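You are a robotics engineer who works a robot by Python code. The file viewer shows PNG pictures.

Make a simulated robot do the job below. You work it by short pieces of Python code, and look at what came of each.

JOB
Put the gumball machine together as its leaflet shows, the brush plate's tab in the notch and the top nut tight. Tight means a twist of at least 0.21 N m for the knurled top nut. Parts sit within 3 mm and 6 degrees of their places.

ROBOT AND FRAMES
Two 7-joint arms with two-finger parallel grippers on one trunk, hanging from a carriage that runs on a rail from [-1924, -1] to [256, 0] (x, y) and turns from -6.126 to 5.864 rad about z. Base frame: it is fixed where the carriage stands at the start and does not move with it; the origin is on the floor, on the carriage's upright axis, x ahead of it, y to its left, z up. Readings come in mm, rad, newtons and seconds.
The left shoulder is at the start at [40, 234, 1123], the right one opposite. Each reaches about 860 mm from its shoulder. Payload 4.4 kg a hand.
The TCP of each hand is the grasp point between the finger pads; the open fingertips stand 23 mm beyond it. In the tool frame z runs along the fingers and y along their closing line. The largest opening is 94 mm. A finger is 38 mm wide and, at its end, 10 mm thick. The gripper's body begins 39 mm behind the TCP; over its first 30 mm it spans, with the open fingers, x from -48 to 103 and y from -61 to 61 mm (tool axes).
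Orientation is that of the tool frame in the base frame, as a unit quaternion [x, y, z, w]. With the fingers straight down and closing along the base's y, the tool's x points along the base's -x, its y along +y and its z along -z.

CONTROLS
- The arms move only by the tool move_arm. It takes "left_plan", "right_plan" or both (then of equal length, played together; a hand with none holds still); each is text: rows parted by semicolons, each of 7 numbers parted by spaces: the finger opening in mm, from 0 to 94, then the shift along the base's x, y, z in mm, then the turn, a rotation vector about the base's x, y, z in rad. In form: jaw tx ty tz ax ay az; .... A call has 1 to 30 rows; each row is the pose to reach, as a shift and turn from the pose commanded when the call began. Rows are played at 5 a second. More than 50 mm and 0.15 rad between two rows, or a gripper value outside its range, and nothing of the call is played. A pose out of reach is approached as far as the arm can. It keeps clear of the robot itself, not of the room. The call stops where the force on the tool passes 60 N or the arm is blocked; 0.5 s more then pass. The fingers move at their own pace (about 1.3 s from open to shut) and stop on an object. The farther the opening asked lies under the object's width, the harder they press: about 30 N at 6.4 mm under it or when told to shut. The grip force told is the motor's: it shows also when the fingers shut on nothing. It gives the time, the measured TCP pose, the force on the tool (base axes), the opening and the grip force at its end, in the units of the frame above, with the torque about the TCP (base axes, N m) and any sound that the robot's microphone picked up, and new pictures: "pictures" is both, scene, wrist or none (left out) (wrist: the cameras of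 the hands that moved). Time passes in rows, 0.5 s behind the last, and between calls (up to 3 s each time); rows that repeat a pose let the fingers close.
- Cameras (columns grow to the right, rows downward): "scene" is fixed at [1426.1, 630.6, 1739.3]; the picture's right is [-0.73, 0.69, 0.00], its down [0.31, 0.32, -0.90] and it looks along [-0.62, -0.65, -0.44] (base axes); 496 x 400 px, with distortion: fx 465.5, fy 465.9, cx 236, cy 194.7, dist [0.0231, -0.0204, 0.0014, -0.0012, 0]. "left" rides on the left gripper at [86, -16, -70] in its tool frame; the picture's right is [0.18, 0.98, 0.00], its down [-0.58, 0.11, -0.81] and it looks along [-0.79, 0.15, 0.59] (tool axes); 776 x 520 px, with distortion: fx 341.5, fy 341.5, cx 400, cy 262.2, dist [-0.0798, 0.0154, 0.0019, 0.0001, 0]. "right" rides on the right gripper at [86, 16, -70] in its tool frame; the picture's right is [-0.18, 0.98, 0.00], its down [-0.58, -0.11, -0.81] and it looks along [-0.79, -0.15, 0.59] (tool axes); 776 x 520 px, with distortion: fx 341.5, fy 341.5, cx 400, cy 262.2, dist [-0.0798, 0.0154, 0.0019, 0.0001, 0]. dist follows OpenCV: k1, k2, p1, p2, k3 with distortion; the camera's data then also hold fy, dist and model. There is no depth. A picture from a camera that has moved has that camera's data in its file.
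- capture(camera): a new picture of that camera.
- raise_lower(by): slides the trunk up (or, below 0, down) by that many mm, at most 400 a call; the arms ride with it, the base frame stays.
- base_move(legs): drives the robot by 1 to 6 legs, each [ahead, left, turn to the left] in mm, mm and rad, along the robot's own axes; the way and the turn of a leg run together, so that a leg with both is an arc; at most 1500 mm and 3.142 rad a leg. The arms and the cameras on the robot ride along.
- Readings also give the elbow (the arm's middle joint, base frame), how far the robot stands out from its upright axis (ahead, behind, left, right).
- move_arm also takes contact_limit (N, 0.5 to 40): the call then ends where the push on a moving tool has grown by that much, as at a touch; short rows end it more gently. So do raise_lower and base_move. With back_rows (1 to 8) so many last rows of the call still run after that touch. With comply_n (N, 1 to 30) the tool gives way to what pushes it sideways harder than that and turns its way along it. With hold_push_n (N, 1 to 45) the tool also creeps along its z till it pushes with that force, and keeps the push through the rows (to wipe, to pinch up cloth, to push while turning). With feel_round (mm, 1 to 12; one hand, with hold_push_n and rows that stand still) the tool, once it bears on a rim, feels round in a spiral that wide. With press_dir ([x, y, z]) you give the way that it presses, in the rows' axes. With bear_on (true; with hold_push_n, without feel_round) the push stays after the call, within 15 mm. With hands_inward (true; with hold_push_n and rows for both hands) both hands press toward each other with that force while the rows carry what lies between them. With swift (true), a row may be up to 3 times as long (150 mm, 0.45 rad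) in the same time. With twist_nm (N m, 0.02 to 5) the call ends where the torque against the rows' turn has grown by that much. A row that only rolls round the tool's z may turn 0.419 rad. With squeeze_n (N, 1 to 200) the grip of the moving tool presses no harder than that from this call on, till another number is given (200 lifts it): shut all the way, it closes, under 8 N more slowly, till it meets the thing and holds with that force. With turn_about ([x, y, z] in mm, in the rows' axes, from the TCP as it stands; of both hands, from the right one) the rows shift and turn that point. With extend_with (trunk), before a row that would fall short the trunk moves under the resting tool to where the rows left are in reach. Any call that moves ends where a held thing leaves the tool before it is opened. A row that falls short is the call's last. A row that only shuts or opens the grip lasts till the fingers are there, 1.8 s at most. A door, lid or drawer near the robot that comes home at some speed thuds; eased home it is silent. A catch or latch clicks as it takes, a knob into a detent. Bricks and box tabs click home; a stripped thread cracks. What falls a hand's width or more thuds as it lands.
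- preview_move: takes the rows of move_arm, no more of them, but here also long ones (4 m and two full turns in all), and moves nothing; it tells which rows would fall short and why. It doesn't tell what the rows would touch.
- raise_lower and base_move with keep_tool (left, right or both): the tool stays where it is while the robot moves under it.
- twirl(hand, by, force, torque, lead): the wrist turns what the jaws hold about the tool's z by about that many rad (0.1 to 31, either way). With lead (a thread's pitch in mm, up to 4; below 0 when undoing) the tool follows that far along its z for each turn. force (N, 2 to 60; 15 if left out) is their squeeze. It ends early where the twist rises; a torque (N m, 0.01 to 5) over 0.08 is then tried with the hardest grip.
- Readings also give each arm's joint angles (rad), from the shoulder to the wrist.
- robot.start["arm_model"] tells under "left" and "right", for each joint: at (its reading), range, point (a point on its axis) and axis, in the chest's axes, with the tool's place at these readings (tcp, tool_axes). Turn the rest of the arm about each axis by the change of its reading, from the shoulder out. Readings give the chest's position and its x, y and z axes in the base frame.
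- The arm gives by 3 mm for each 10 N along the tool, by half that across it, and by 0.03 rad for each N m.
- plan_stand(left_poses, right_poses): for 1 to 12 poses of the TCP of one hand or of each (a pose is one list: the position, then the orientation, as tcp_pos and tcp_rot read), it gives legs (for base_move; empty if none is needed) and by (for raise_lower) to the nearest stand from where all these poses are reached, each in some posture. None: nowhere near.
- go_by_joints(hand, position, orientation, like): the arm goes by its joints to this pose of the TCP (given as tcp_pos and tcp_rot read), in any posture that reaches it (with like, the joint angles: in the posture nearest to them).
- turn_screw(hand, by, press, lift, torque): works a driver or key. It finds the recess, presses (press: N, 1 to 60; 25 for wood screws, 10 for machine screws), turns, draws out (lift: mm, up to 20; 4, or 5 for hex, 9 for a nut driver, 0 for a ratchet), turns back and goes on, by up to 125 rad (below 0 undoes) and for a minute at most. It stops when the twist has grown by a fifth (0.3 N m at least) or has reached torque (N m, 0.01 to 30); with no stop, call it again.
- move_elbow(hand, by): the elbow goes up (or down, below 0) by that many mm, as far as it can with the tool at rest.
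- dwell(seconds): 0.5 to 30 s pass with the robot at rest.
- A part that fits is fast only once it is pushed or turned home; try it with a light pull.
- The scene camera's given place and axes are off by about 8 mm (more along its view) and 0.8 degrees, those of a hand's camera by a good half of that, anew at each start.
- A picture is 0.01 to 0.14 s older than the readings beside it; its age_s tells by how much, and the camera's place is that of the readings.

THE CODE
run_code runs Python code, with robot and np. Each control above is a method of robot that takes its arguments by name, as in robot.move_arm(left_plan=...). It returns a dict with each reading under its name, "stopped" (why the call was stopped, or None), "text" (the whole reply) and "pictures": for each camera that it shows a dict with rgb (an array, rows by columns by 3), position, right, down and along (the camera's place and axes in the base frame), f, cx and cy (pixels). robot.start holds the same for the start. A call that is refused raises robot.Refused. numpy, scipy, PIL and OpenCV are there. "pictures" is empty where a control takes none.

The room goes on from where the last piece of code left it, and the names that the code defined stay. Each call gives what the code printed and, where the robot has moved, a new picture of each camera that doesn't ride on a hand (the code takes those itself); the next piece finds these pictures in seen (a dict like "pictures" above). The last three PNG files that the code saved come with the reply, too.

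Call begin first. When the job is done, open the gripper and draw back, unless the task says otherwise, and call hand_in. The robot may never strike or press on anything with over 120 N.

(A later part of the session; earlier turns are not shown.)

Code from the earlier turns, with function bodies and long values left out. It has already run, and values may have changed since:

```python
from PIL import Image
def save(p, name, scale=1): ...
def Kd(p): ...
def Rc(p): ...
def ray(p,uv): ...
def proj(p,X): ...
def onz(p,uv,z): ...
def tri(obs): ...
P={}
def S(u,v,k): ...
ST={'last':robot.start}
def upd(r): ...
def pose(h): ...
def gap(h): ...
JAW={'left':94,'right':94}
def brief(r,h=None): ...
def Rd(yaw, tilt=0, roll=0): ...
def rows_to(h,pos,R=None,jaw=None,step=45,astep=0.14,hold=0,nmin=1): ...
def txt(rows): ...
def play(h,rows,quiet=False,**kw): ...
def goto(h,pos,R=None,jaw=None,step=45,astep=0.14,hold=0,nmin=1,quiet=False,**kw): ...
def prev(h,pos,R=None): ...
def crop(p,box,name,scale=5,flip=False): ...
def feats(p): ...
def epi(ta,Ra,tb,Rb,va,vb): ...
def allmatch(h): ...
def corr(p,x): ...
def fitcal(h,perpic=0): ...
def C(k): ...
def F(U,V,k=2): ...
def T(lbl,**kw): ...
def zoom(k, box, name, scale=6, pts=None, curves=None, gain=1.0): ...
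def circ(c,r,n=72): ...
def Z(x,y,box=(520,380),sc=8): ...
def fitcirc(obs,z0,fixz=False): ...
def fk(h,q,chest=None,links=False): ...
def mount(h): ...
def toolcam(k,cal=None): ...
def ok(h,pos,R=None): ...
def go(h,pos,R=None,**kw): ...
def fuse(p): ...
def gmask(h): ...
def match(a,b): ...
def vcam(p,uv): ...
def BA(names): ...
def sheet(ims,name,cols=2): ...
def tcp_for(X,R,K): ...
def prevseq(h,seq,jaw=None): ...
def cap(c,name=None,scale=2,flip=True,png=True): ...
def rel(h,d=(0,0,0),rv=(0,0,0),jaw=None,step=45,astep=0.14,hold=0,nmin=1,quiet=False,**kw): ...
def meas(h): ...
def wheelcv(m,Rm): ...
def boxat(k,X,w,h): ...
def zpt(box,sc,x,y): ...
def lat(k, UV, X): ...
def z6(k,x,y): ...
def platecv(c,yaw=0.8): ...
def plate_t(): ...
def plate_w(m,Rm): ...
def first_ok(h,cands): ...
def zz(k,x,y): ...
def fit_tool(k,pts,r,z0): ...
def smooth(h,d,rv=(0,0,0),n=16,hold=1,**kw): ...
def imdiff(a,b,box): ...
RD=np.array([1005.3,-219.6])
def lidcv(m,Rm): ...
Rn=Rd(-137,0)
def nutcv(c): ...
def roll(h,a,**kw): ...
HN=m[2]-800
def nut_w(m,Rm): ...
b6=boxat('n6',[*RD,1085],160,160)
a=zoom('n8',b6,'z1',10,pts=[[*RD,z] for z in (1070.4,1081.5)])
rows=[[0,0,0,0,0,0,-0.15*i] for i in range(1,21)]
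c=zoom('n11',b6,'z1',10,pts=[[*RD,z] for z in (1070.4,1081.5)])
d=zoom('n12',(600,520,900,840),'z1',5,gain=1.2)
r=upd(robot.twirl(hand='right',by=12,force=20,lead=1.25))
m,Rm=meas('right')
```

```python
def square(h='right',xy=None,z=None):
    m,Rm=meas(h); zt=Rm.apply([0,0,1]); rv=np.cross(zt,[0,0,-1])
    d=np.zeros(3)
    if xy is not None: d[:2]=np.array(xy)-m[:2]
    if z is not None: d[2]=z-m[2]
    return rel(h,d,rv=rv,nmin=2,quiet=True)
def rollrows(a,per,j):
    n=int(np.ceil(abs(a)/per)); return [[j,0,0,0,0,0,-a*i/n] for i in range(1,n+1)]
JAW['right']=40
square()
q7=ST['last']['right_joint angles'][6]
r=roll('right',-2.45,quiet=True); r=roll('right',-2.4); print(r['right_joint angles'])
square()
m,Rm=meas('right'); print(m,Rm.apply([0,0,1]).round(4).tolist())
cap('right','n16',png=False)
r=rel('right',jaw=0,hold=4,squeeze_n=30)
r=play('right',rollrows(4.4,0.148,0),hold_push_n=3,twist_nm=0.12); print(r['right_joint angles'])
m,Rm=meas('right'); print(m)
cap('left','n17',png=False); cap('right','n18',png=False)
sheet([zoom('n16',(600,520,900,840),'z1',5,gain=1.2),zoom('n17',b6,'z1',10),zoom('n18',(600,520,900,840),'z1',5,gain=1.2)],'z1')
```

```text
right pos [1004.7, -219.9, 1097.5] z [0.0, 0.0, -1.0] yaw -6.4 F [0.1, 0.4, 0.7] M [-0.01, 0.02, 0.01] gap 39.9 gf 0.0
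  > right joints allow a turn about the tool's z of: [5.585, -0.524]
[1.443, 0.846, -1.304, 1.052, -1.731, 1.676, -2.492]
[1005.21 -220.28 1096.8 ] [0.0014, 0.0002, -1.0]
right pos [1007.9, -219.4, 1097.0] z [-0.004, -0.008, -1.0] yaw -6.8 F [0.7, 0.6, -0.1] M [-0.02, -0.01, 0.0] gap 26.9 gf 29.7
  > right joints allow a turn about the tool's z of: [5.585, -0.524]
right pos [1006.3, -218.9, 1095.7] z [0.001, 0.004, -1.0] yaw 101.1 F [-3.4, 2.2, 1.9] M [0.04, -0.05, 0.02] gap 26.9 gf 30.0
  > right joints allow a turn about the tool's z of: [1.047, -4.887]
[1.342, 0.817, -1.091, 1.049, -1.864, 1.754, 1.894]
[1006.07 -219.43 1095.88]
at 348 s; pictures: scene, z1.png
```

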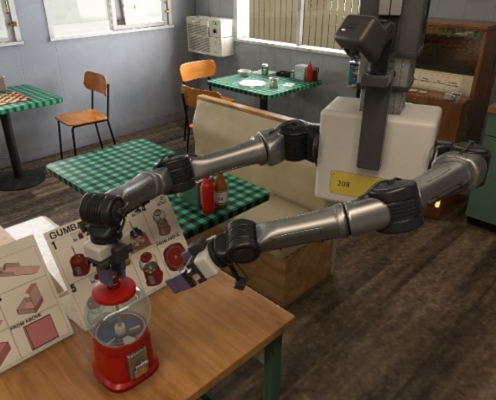

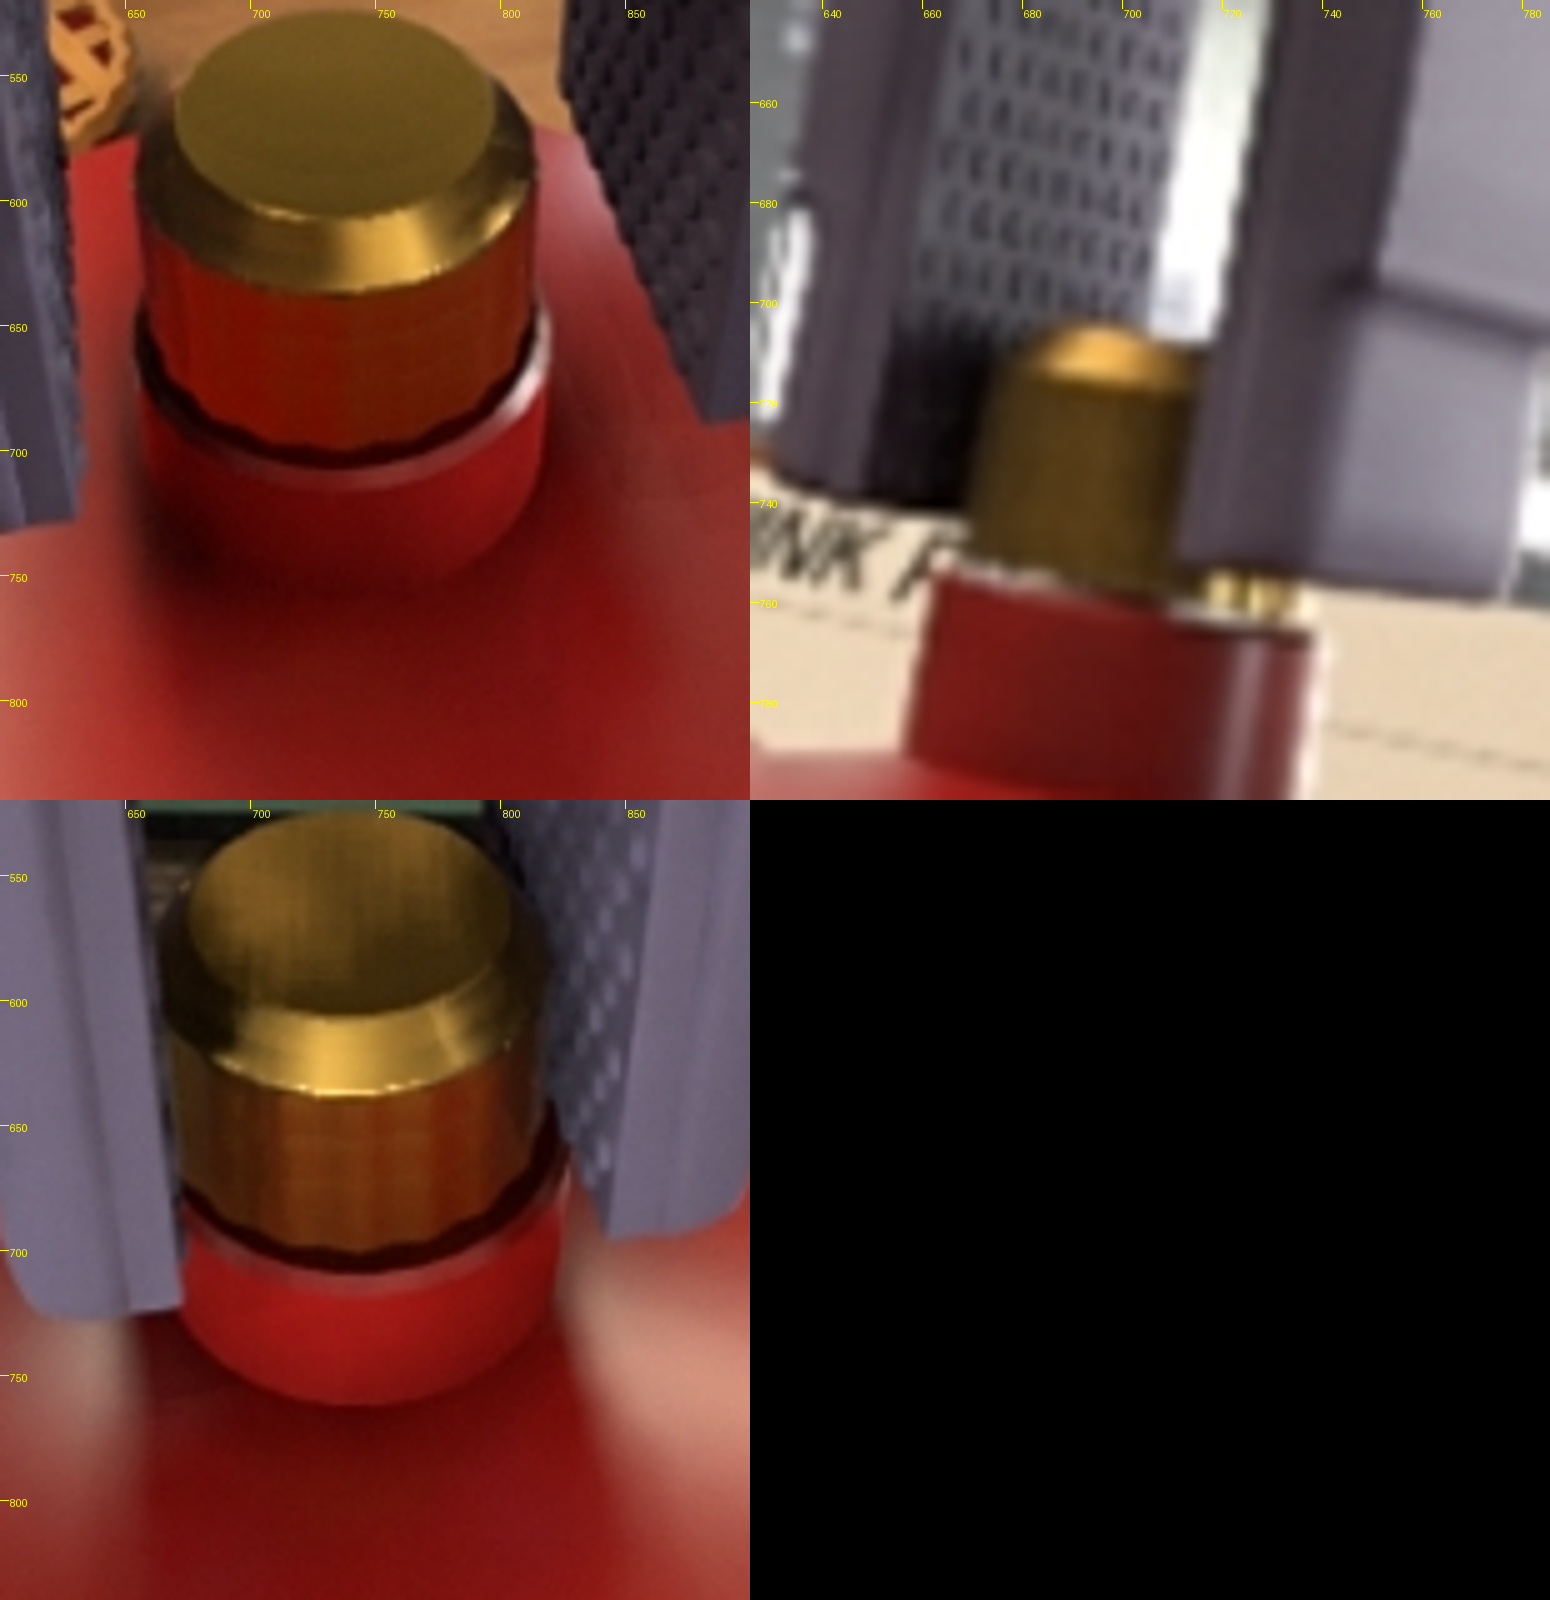

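```python
r=rel('right',jaw=38,hold=2,quiet=True)
r=rel('right',[-0.2,0.15,1.0],quiet=True)
r=roll('right',-2.2,quiet=True); r=roll('right',-2.1,quiet=True); print(r['right_joint angles'])
square()
m,Rm=meas('right'); print(m,Rm.apply([0,0,1]).round(4).tolist())
cap('right','n19',png=False)
r=rel('right',jaw=0,hold=4,squeeze_n=30)
for i in range(2):
    r=play('right',rollrows(2.3,0.08,0),hold_push_n=3,twist_nm=0.12); print(r['right_joint angles'])
    if r['stopped']: break
m,Rm=meas('right'); print(m)
cap('left','n20',png=False); cap('right','n21',png=False)
sheet([zoom('n19',(600,520,900,840),'z1',5,gain=1.2),zoom('n20',b6,'z1',10),zoom('n21',(600,520,900,840),'z1',5,gain=1.2)],'z1')
```

```text
[1.438, 0.845, -1.295, 1.052, -1.735, 1.679, -2.395]
[1005.02 -220.04 1096.25] [-0.0012, 0.0, -1.0]
right pos [1004.9, -218.5, 1096.9] z [0.0, 0.0, -1.0] yaw -12.4 F [-0.2, 2.7, 0.3] M [0.02, 0.01, -0.01] gap 27.1 gf 30.4
  > right joints allow a turn about the tool's z of: [5.411, -0.524]
right pos [1007.0, -219.6, 1097.3] z [0.002, 0.007, -1.0] yaw -144.1 F [0.8, 2.2, 3.3] M [-0.01, -0.01, 0.04] gap 27.1 gf 29.7
  > right joints allow a turn about the tool's z of: [3.142, -2.793]
[1.391, 0.834, -1.197, 1.051, -1.792, 1.71, -0.098]
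right pos [1006.7, -219.9, 1096.8] z [0.002, -0.009, -1.0] yaw 84.0 F [-1.0, 1.5, 3.7] M [0.03, -0.01, 0.03] gap 27.1 gf 30.0
  > right joints allow a turn about the tool's z of: [0.873, -5.236]
[1.33, 0.813, -1.066, 1.052, -1.888, 1.768, 2.19]
[1006.19 -219.77 1096.33]
at 371 s; pictures: scene, z1.png
```

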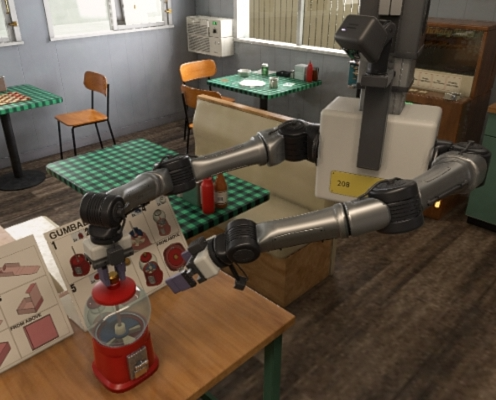

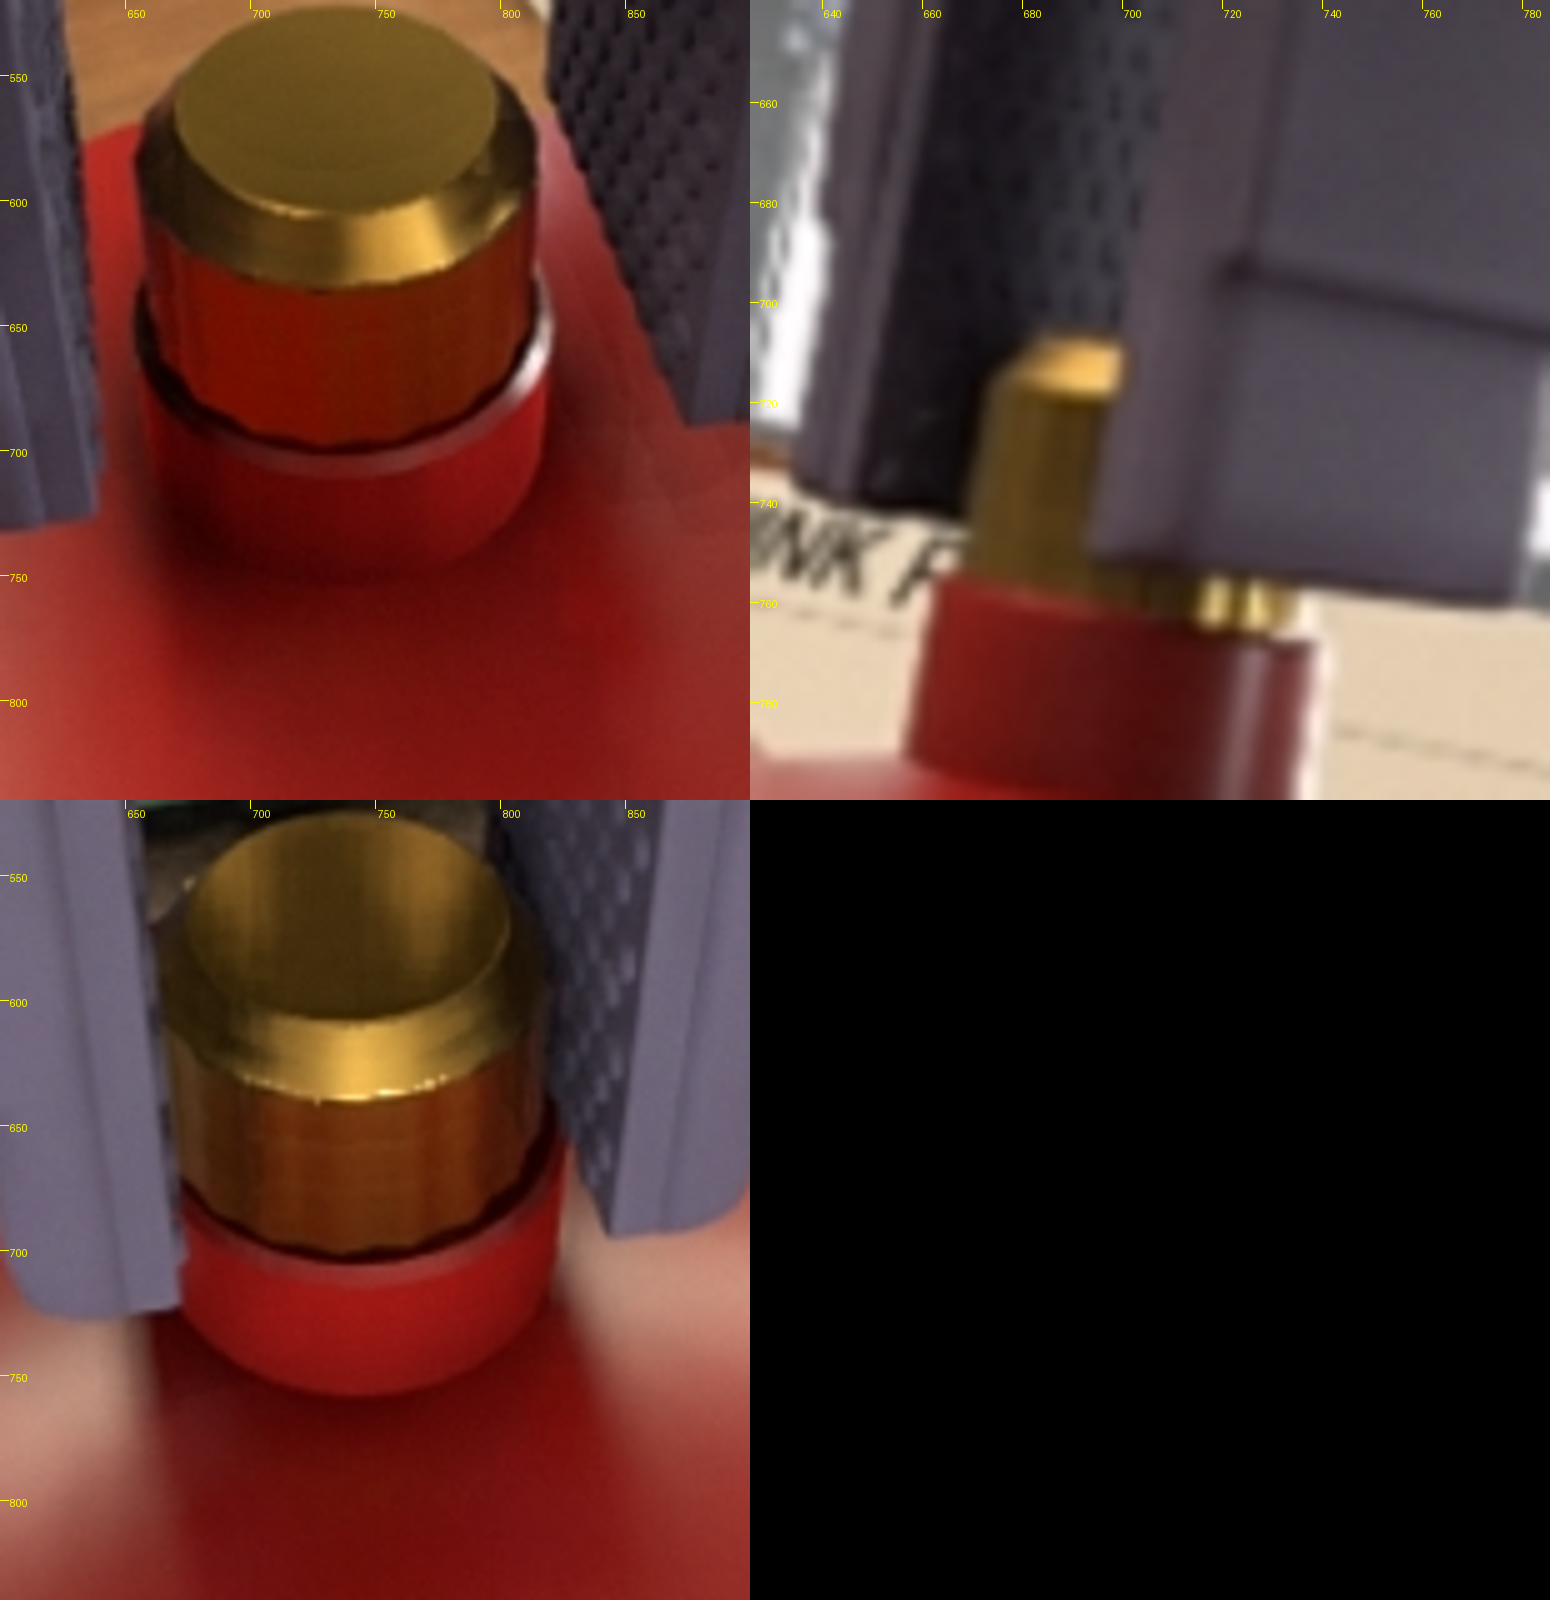

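```python
cap('scene','sc_a',png=False)
r=rel('right',jaw=38,hold=2,quiet=True)
r=rel('right',[0,0.2,0.7],quiet=True)
r=roll('right',-1.9,quiet=True); r=roll('right',-1.8,quiet=True); print(r['right_joint angles'])
square()
m,Rm=meas('right'); print(m,Rm.apply([0,0,1]).round(4).tolist())
r=rel('right',jaw=0,hold=4,squeeze_n=30)
for i in range(3):
    r=play('right',rollrows(1.2,0.042,0),hold_push_n=3,twist_nm=0.12); print(r['right_joint angles'])
    if r['stopped'] or abs(r['right_moment'][2])>0.13: break
cap('scene','sc_b',png=False)
def scrop(k,box=(75,260,175,400),sc=6):
    im=Image.fromarray(P[k]['rgb']).crop(box); return im.resize((im.width*sc,im.height*sc),Image.BICUBIC)
sheet([scrop('scene0'),scrop('sc_a'),scrop('sc_b')],'z1',3)
```

```text
[1.422, 0.838, -1.262, 1.044, -1.758, 1.695, -1.497]
[1006.2  -219.52 1095.96] [-0.0037, -0.0015, -1.0]
right pos [1006.9, -219.4, 1096.4] z [0.0, 0.0, -1.0] yaw -64.0 F [0.4, -0.3, -0.8] M [0.04, -0.03, -0.01] gap 27.1 gf 30.0
  > right joints allow a turn about the tool's z of: [4.538, -1.396]
right pos [1006.3, -219.4, 1096.2] z [-0.0, 0.004, -1.0] yaw -124.5 F [-0.5, 0.1, 1.5] M [0.06, -0.01, -0.1] gap 27.1 gf 30.1
STOPPED: stopped in row 27 (right hand): the torque grew by the amount asked; the commanded pose is now the measured one
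  > right joints allow a turn about the tool's z of: [3.491, -2.443]
  > stopped in row 27 (right hand): the torque grew by the amount asked; the commanded pose is now the measured one
[1.398, 0.836, -1.213, 1.051, -1.784, 1.709, -0.442]
at 388 s; pictures: scene, z1.png
```

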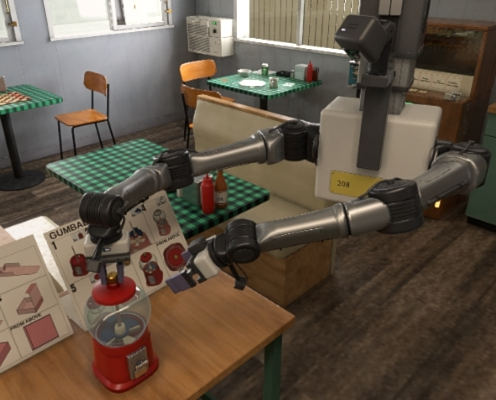

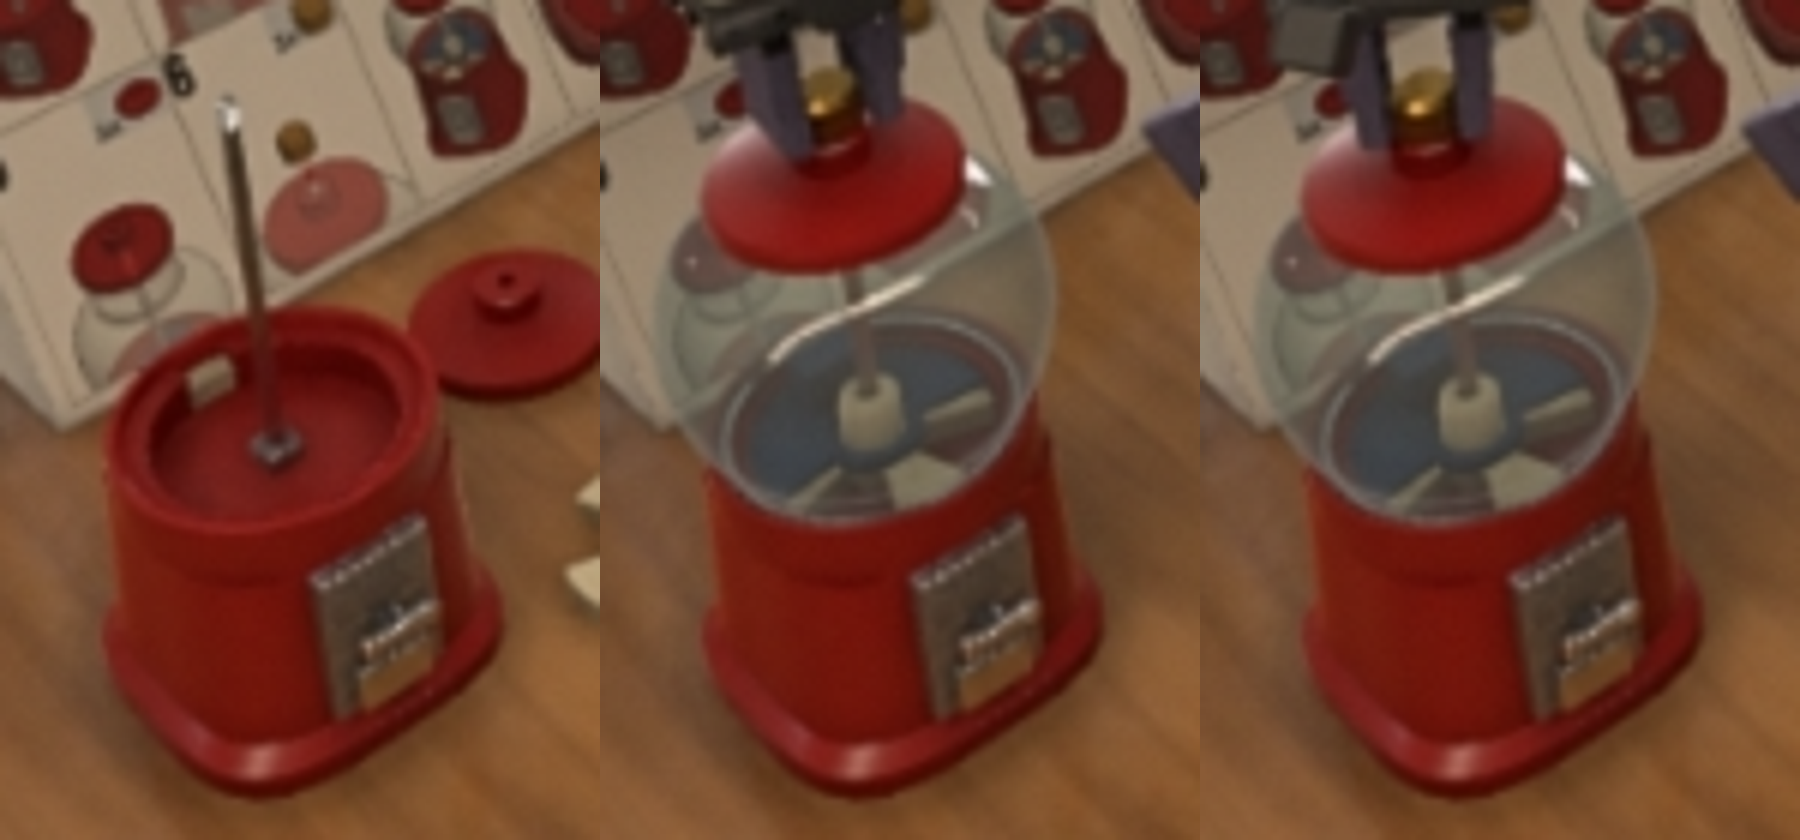

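```python
r=upd(robot.dwell(seconds=1.5)); brief(r,'right')
for i in range(8):
    rows=rollrows(0.04,0.01,0); rows+=[rows[-1]]*4
    r=play('right',rows,quiet=True,twist_nm=0.42)
    print(i,r['right_joint angles'][6],r['right_moment'],r['right_wrist_force'],r['stopped'],[l for l in r['text'].split('\n') if 'sound' in l or 'heard' in l])
    if r['stopped'] or r['right_moment'][2]>0.28: break
cap('scene','sc_c',png=False)
sheet([scrop('sc_b'),scrop('sc_c')],'z1',3)
```

```text
right pos [1006.3, -219.4, 1096.2] z [-0.0, 0.004, -1.0] yaw -124.3 F [-0.3, 0.0, 0.4] M [0.01, -0.01, -0.06] gap 27.1 gf 30.0
0 -0.408 [0.01, 0.01, 0.08] [0.7, 0.7, -0.3] None []
1 -0.368 [0.01, 0.01, 0.1] [0.0, 0.0, 0.8] None []
2 -0.33 [-0.02, -0.03, 0.12] [0.1, -0.5, 0.3] None []
3 -0.29 [0.03, -0.03, 0.18] [-0.5, -0.2, -0.5] None []
4 -0.25 [0.12, 0.04, 0.12] [0.2, -0.2, 0.2] None []
5 -0.211 [0.05, -0.02, 0.11] [0.4, -0.7, -0.3] None []
6 -0.171 [-0.05, 0.0, 0.14] [-0.5, 0.5, 0.5] None []
7 -0.126 [0.09, 0.04, 0.09] [0.9, -0.4, 0.1] None []
at 403 s; pictures: scene, z1.png
```

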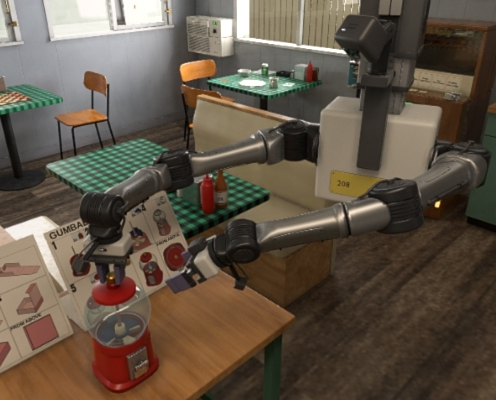

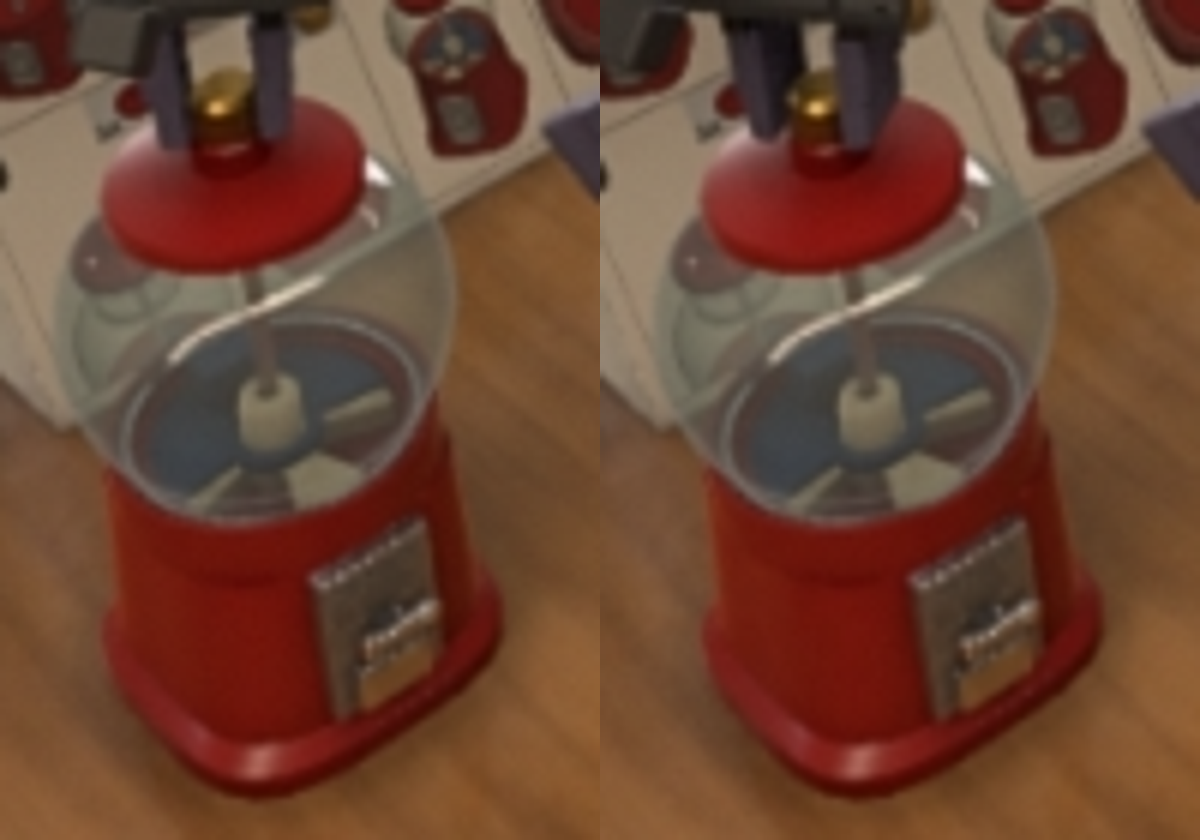

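```python
ims=[]
def knurl():
    p=cap('right'); return zoom(p,(650,600,830,730),'z1',6,gain=1.6)
ims.append(knurl())
for i in range(5):
    rows=rollrows(0.2,0.02,0); rows+=[rows[-1]]*2
    r=play('right',rows,quiet=True,twist_nm=0.2)
    ms=[r['right_moment'][2]]+[upd(robot.dwell(seconds=0.5))['right_moment'][2] for _ in range(2)]
    print(i,r['right_joint angles'][6],ms,r['right_wrist_force'],r['right_finger_gap'],r['stopped'])
    ims.append(knurl())
    if r['stopped'] or np.mean(ms)>0.26: break
cap('scene','sc_d',png=False)
sheet(ims,'z1',3); sheet([scrop('sc_b'),scrop('sc_d')],'z2',3)
```

```text
0 0.066 [0.18, 0.12, 0.12] [-0.3, -0.5, -0.1] 26.7 None
1 0.264 [0.31, 0.2, 0.19] [-3.3, 2.3, 0.6] 26.7 None
2 0.442 [-0.12, -0.19, -0.06] [-0.7, -0.3, -0.3] 26.7 stopped in row 10 (right hand): the torque grew by the amount asked; the commanded pose is now the measured one
at 419 s; pictures: scene, z1.png, z2.png
```

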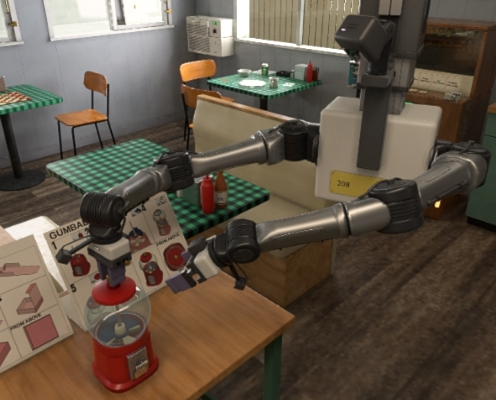

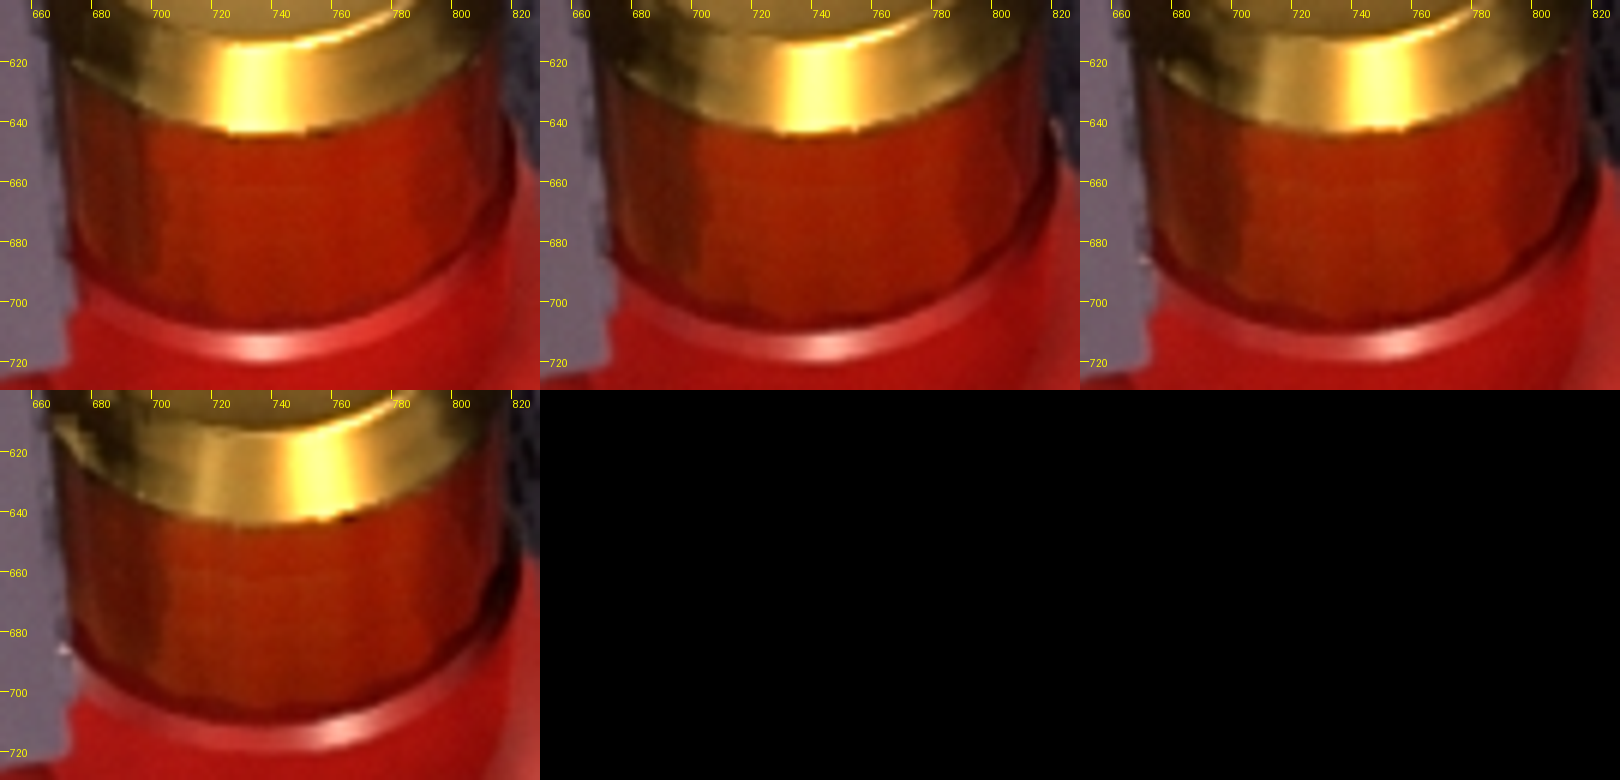

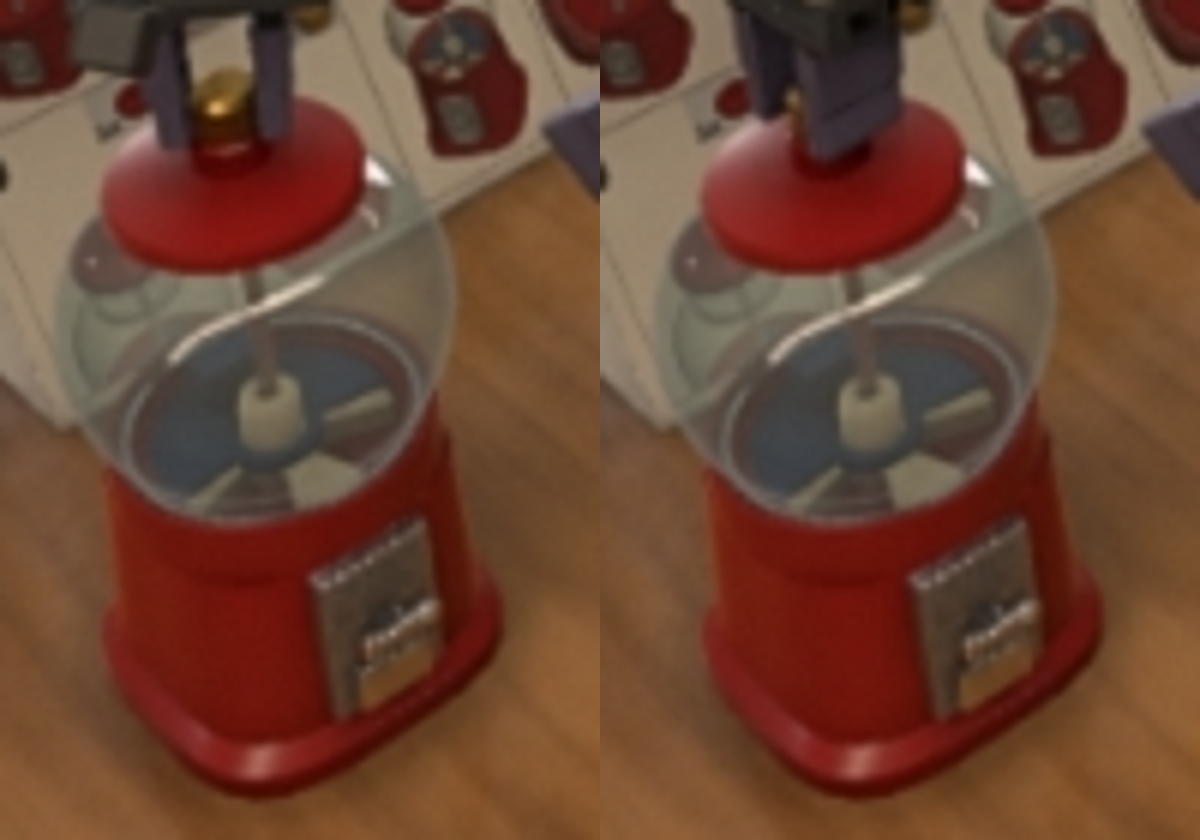

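```python
print(r['text'])
r=rel('right',jaw=38,hold=3)
z0=[upd(robot.dwell(seconds=0.5))['right_moment'][2] for _ in range(4)]; print('zero',z0)
r=rel('right',jaw=0,hold=4,squeeze_n=30)
q0=r['right_joint angles'][6]
for i in range(8):
    rows=rollrows(0.008,0.004,0)
    r=play('right',rows,quiet=True)
    print(i,round(r['right_joint angles'][6]-q0,3),r['right_moment'],r['right_wrist_force'],r['stopped'])
    if r['right_moment'][2]>0.30: break
ms=[upd(robot.dwell(seconds=0.5))['right_moment'][2] for _ in range(3)]; print(ms)
```

```text
time: 418.3
left_tcp_pos: [891.6, -89.7, 1110.0]
left_tcp_rot: [0.427, 0.777, -0.224, 0.404]
left_wrist_force: [0.0, -0.3, -1.2]
left_moment: [0.0, 0.01, 0.01]
left_finger_gap: 94.0
left_finger_force: 0.1
left_joint angles: [1.66, -0.265, -1.927, 0.963, -0.867, 0.387, 2.66]
left_elbow: [583.5, 237.1, 1277.6]
right_tcp_pos: [1006.0, -218.9, 1096.1]
right_tcp_rot: [0.999, 0.044, 0.003, 0.0]
right_wrist_force: [-0.7, -0.3, -0.3]
right_moment: [0.03, -0.03, -0.12]
right_finger_gap: 26.7
right_finger_force: 30.2
right_joint angles: [1.375, 0.833, -1.169, 1.058, -1.815, 1.723, 0.442]
right_elbow: [711.1, -355.3, 1215.8]
right joints allow a turn about the tool's z of: [2.618, -3.316]
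trunk travel left (down, up): [-633.0, 137.0]
robot x, y, heading: [251.8, 0.3, 0.348]
stands out: [743.0, 94.0, 305.0, 568.0]
chest position: [250.7, -0.5, 1255.6]
chest axes: [[0.9395, 0.3427, 0.0], [-0.3427, 0.9395, 0.0], [0.0, 0.0, 1.0]]
stopped in row 10 (right hand): the torque grew by the amount asked; the commanded pose is now the measured one
right pos [1006.0, -218.8, 1096.1] z [0.006, 0.004, -1.0] yaw -174.4 F [0.1, 0.4, -0.3] M [-0.01, 0.02, 0.01] gap 37.8 gf 0.1
  > right joints allow a turn about the tool's z of: [2.618, -3.316]
zero [-0.02, 0.0, -0.02, -0.03]
right pos [1006.0, -218.9, 1096.1] z [0.006, 0.002, -1.0] yaw -174.4 F [-0.3, -0.1, 0.2] M [-0.02, 0.01, 0.03] gap 26.9 gf 29.9
  > right joints allow a turn about the tool's z of: [2.618, -3.316]
0 0.002 [0.07, 0.02, 0.23] [-0.3, -0.5, -0.8] None
1 0.007 [-0.03, 0.04, 0.37] [0.4, -0.1, 0.1] None
[0.31, 0.27, 0.19]
at 427 s; pictures: scene
```

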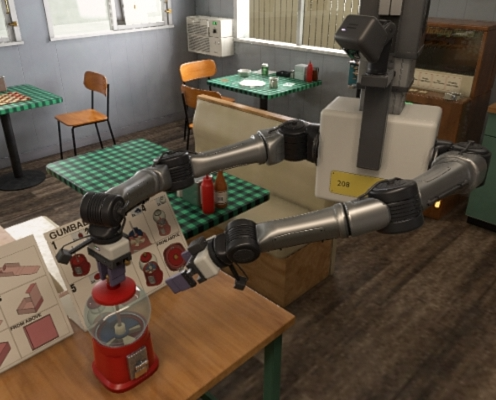

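```python
r=rel('right',jaw=60,hold=3)
r=rel('right',[0,0,70],step=15,jaw=60)
cap('left','f1',png=False)
r=go('left',*first_ok('left',[([835,-35,1040],Rd(-64,25)),([820,-10,1040],Rd(-64,28))]))
cap('left','f2',png=False)
r=go('right',[1005,-320,1170],Rd(100,10),jaw=94)
r=go('right',[1005,-330,1090],Rd(90,0))
cap('right','f3',png=False)
cv=[circ([*RD,1038.5],50.3,60),circ([*RD,1070.4],14,30),circ([*RD,924.7],66.5,70)]
a=zoom('f1',boxat('f1',[*RD,1050],360,300),'z1',5,curves=cv[:2]); b_=zoom('f2',boxat('f2',[*RD,940],360,300),'z1',5,curves=cv[2:])
sheet([a,b_],'z1')
zoom('f3',(420,400,1020,1040),'z2',4,curves=cv,gain=1.2);
```

```text
right pos [1006.0, -218.8, 1096.1] z [0.006, 0.0, -1.0] yaw -175.5 F [0.4, -1.4, 0.2] M [0.0, -0.01, -0.01] gap 59.6 gf 0.2
  > right joints allow a turn about the tool's z of: [2.618, -3.316]
right pos [1005.3, -219.6, 1165.4] z [0.006, 0.0, -1.0] yaw -175.5 F [-0.1, -0.2, 0.2] M [0.01, 0.0, -0.02] gap 59.6 gf 0.1
  > right joints allow a turn about the tool's z of: [2.618, -3.316]
left pos [834.1, -34.4, 1039.0] z [0.189, -0.38, -0.906] yaw -63.8 F [0.0, 0.5, 0.1] M [-0.02, 0.01, 0.03] gap 94.0 gf 0.0
  > left joints allow a turn about the tool's z of: [5.76, -0.524]
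right pos [1004.5, -321.3, 1169.9] z [-0.029, 0.173, -0.985] yaw 99.6 F [-0.6, -0.2, 0.5] M [0.0, 0.01, 0.0] gap 93.7 gf 0.0
  > right joints allow a turn about the tool's z of: [1.222, -4.538]
right pos [1005.5, -328.1, 1089.6] z [0.001, 0.001, -1.0] yaw 90.6 F [0.7, 0.6, 0.0] M [0.01, 0.0, -0.02] gap 93.7 gf 0.1
  > right joints allow a turn about the tool's z of: [1.047, -4.887]
at 435 s; pictures: scene, z1.png, z2.png
```

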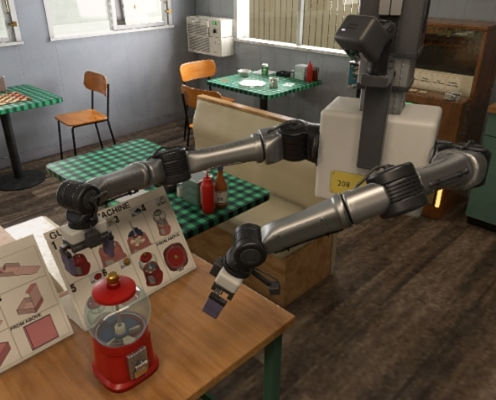

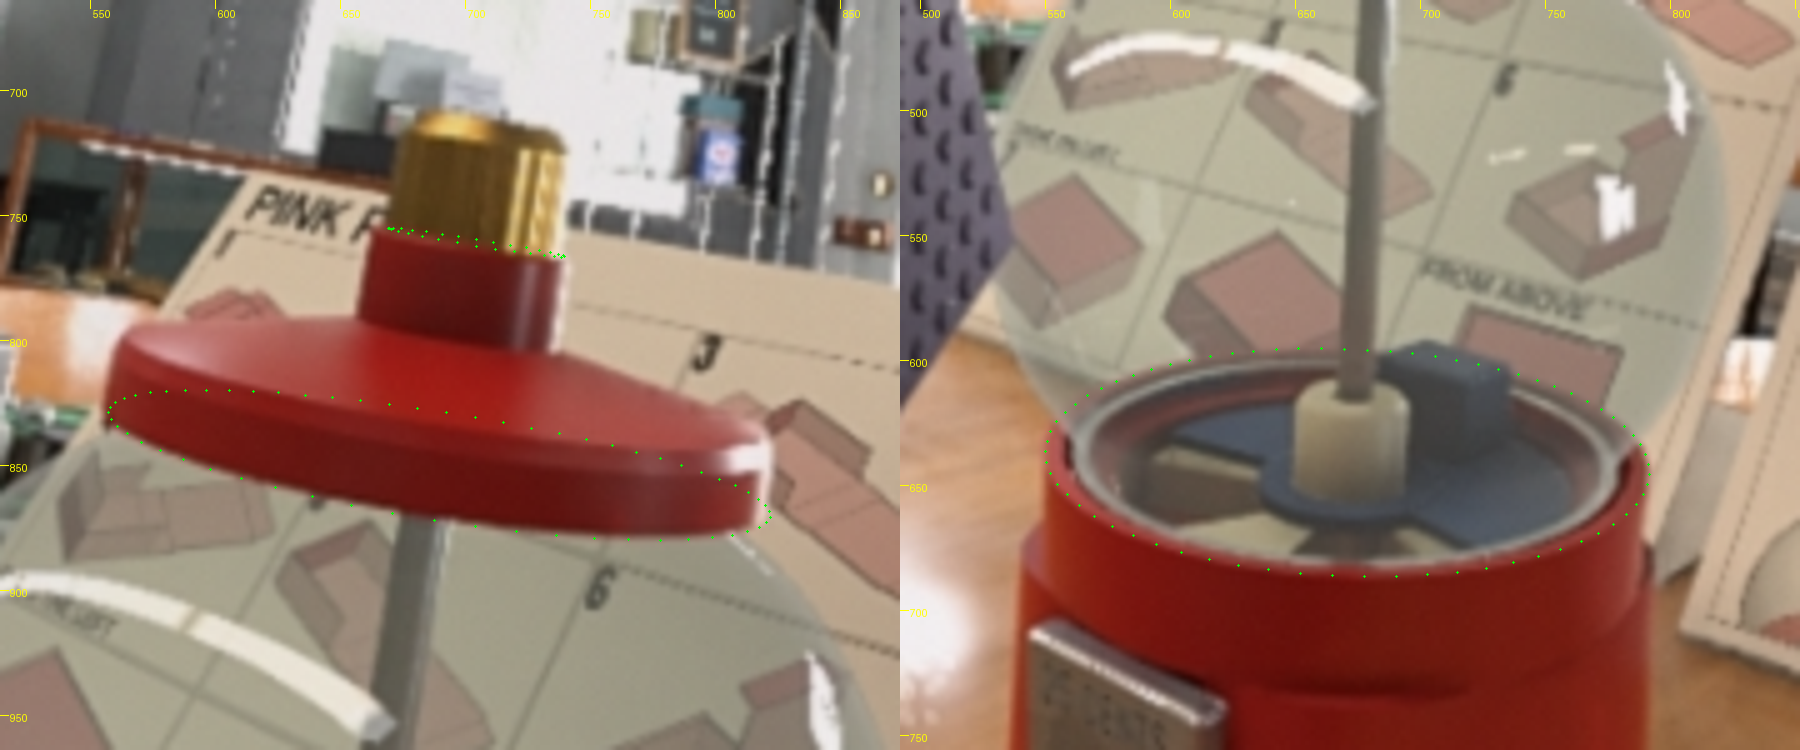

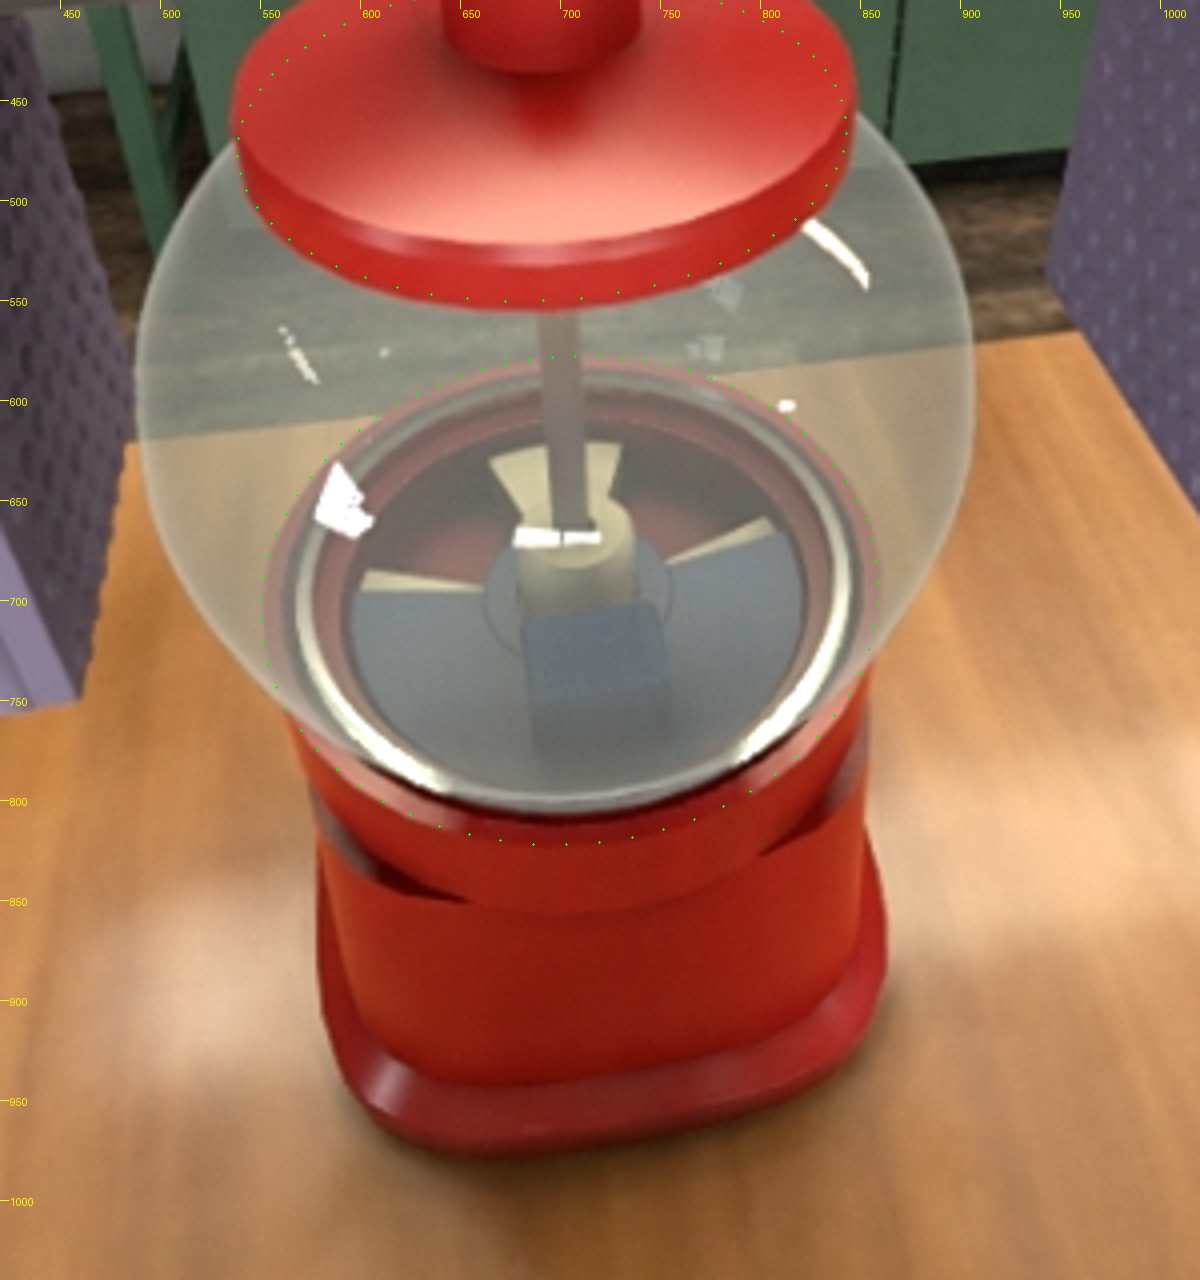

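```python
r=go('right',[1000,-325,1220],Rd(95,0))
r=go('right',[760,-330,1240],Rd(160,0))
r=go('left',[620,230,1200],Rd(-90,5))
cap('scene','sc_end',png=False)
sheet([scrop('scene0',(0,130,310,400),3),scrop('sc_end',(0,130,310,400),3)],'z1')
```

```text
right pos [1002.3, -324.9, 1220.8] z [-0.006, -0.003, -1.0] yaw 94.8 F [-0.3, 0.5, 1.1] M [-0.01, -0.06, -0.02] gap 93.7 gf 0.1
  > right joints allow a turn about the tool's z of: [1.222, -4.712]
right pos [756.9, -330.7, 1240.8] z [0.006, 0.001, -1.0] yaw 160.0 F [0.6, 0.0, 0.0] M [0.0, 0.02, -0.02] gap 93.7 gf 0.1
  > right joints allow a turn about the tool's z of: [1.745, -4.189]
left pos [619.6, 229.4, 1201.1] z [-0.003, -0.09, -0.996] yaw -90.1 F [-0.9, 0.6, -0.4] M [-0.03, -0.02, -0.03] gap 94.0 gf 0.0
  > left joints allow a turn about the tool's z of: [5.585, -0.873]
at 440 s; pictures: scene, z1.png
```

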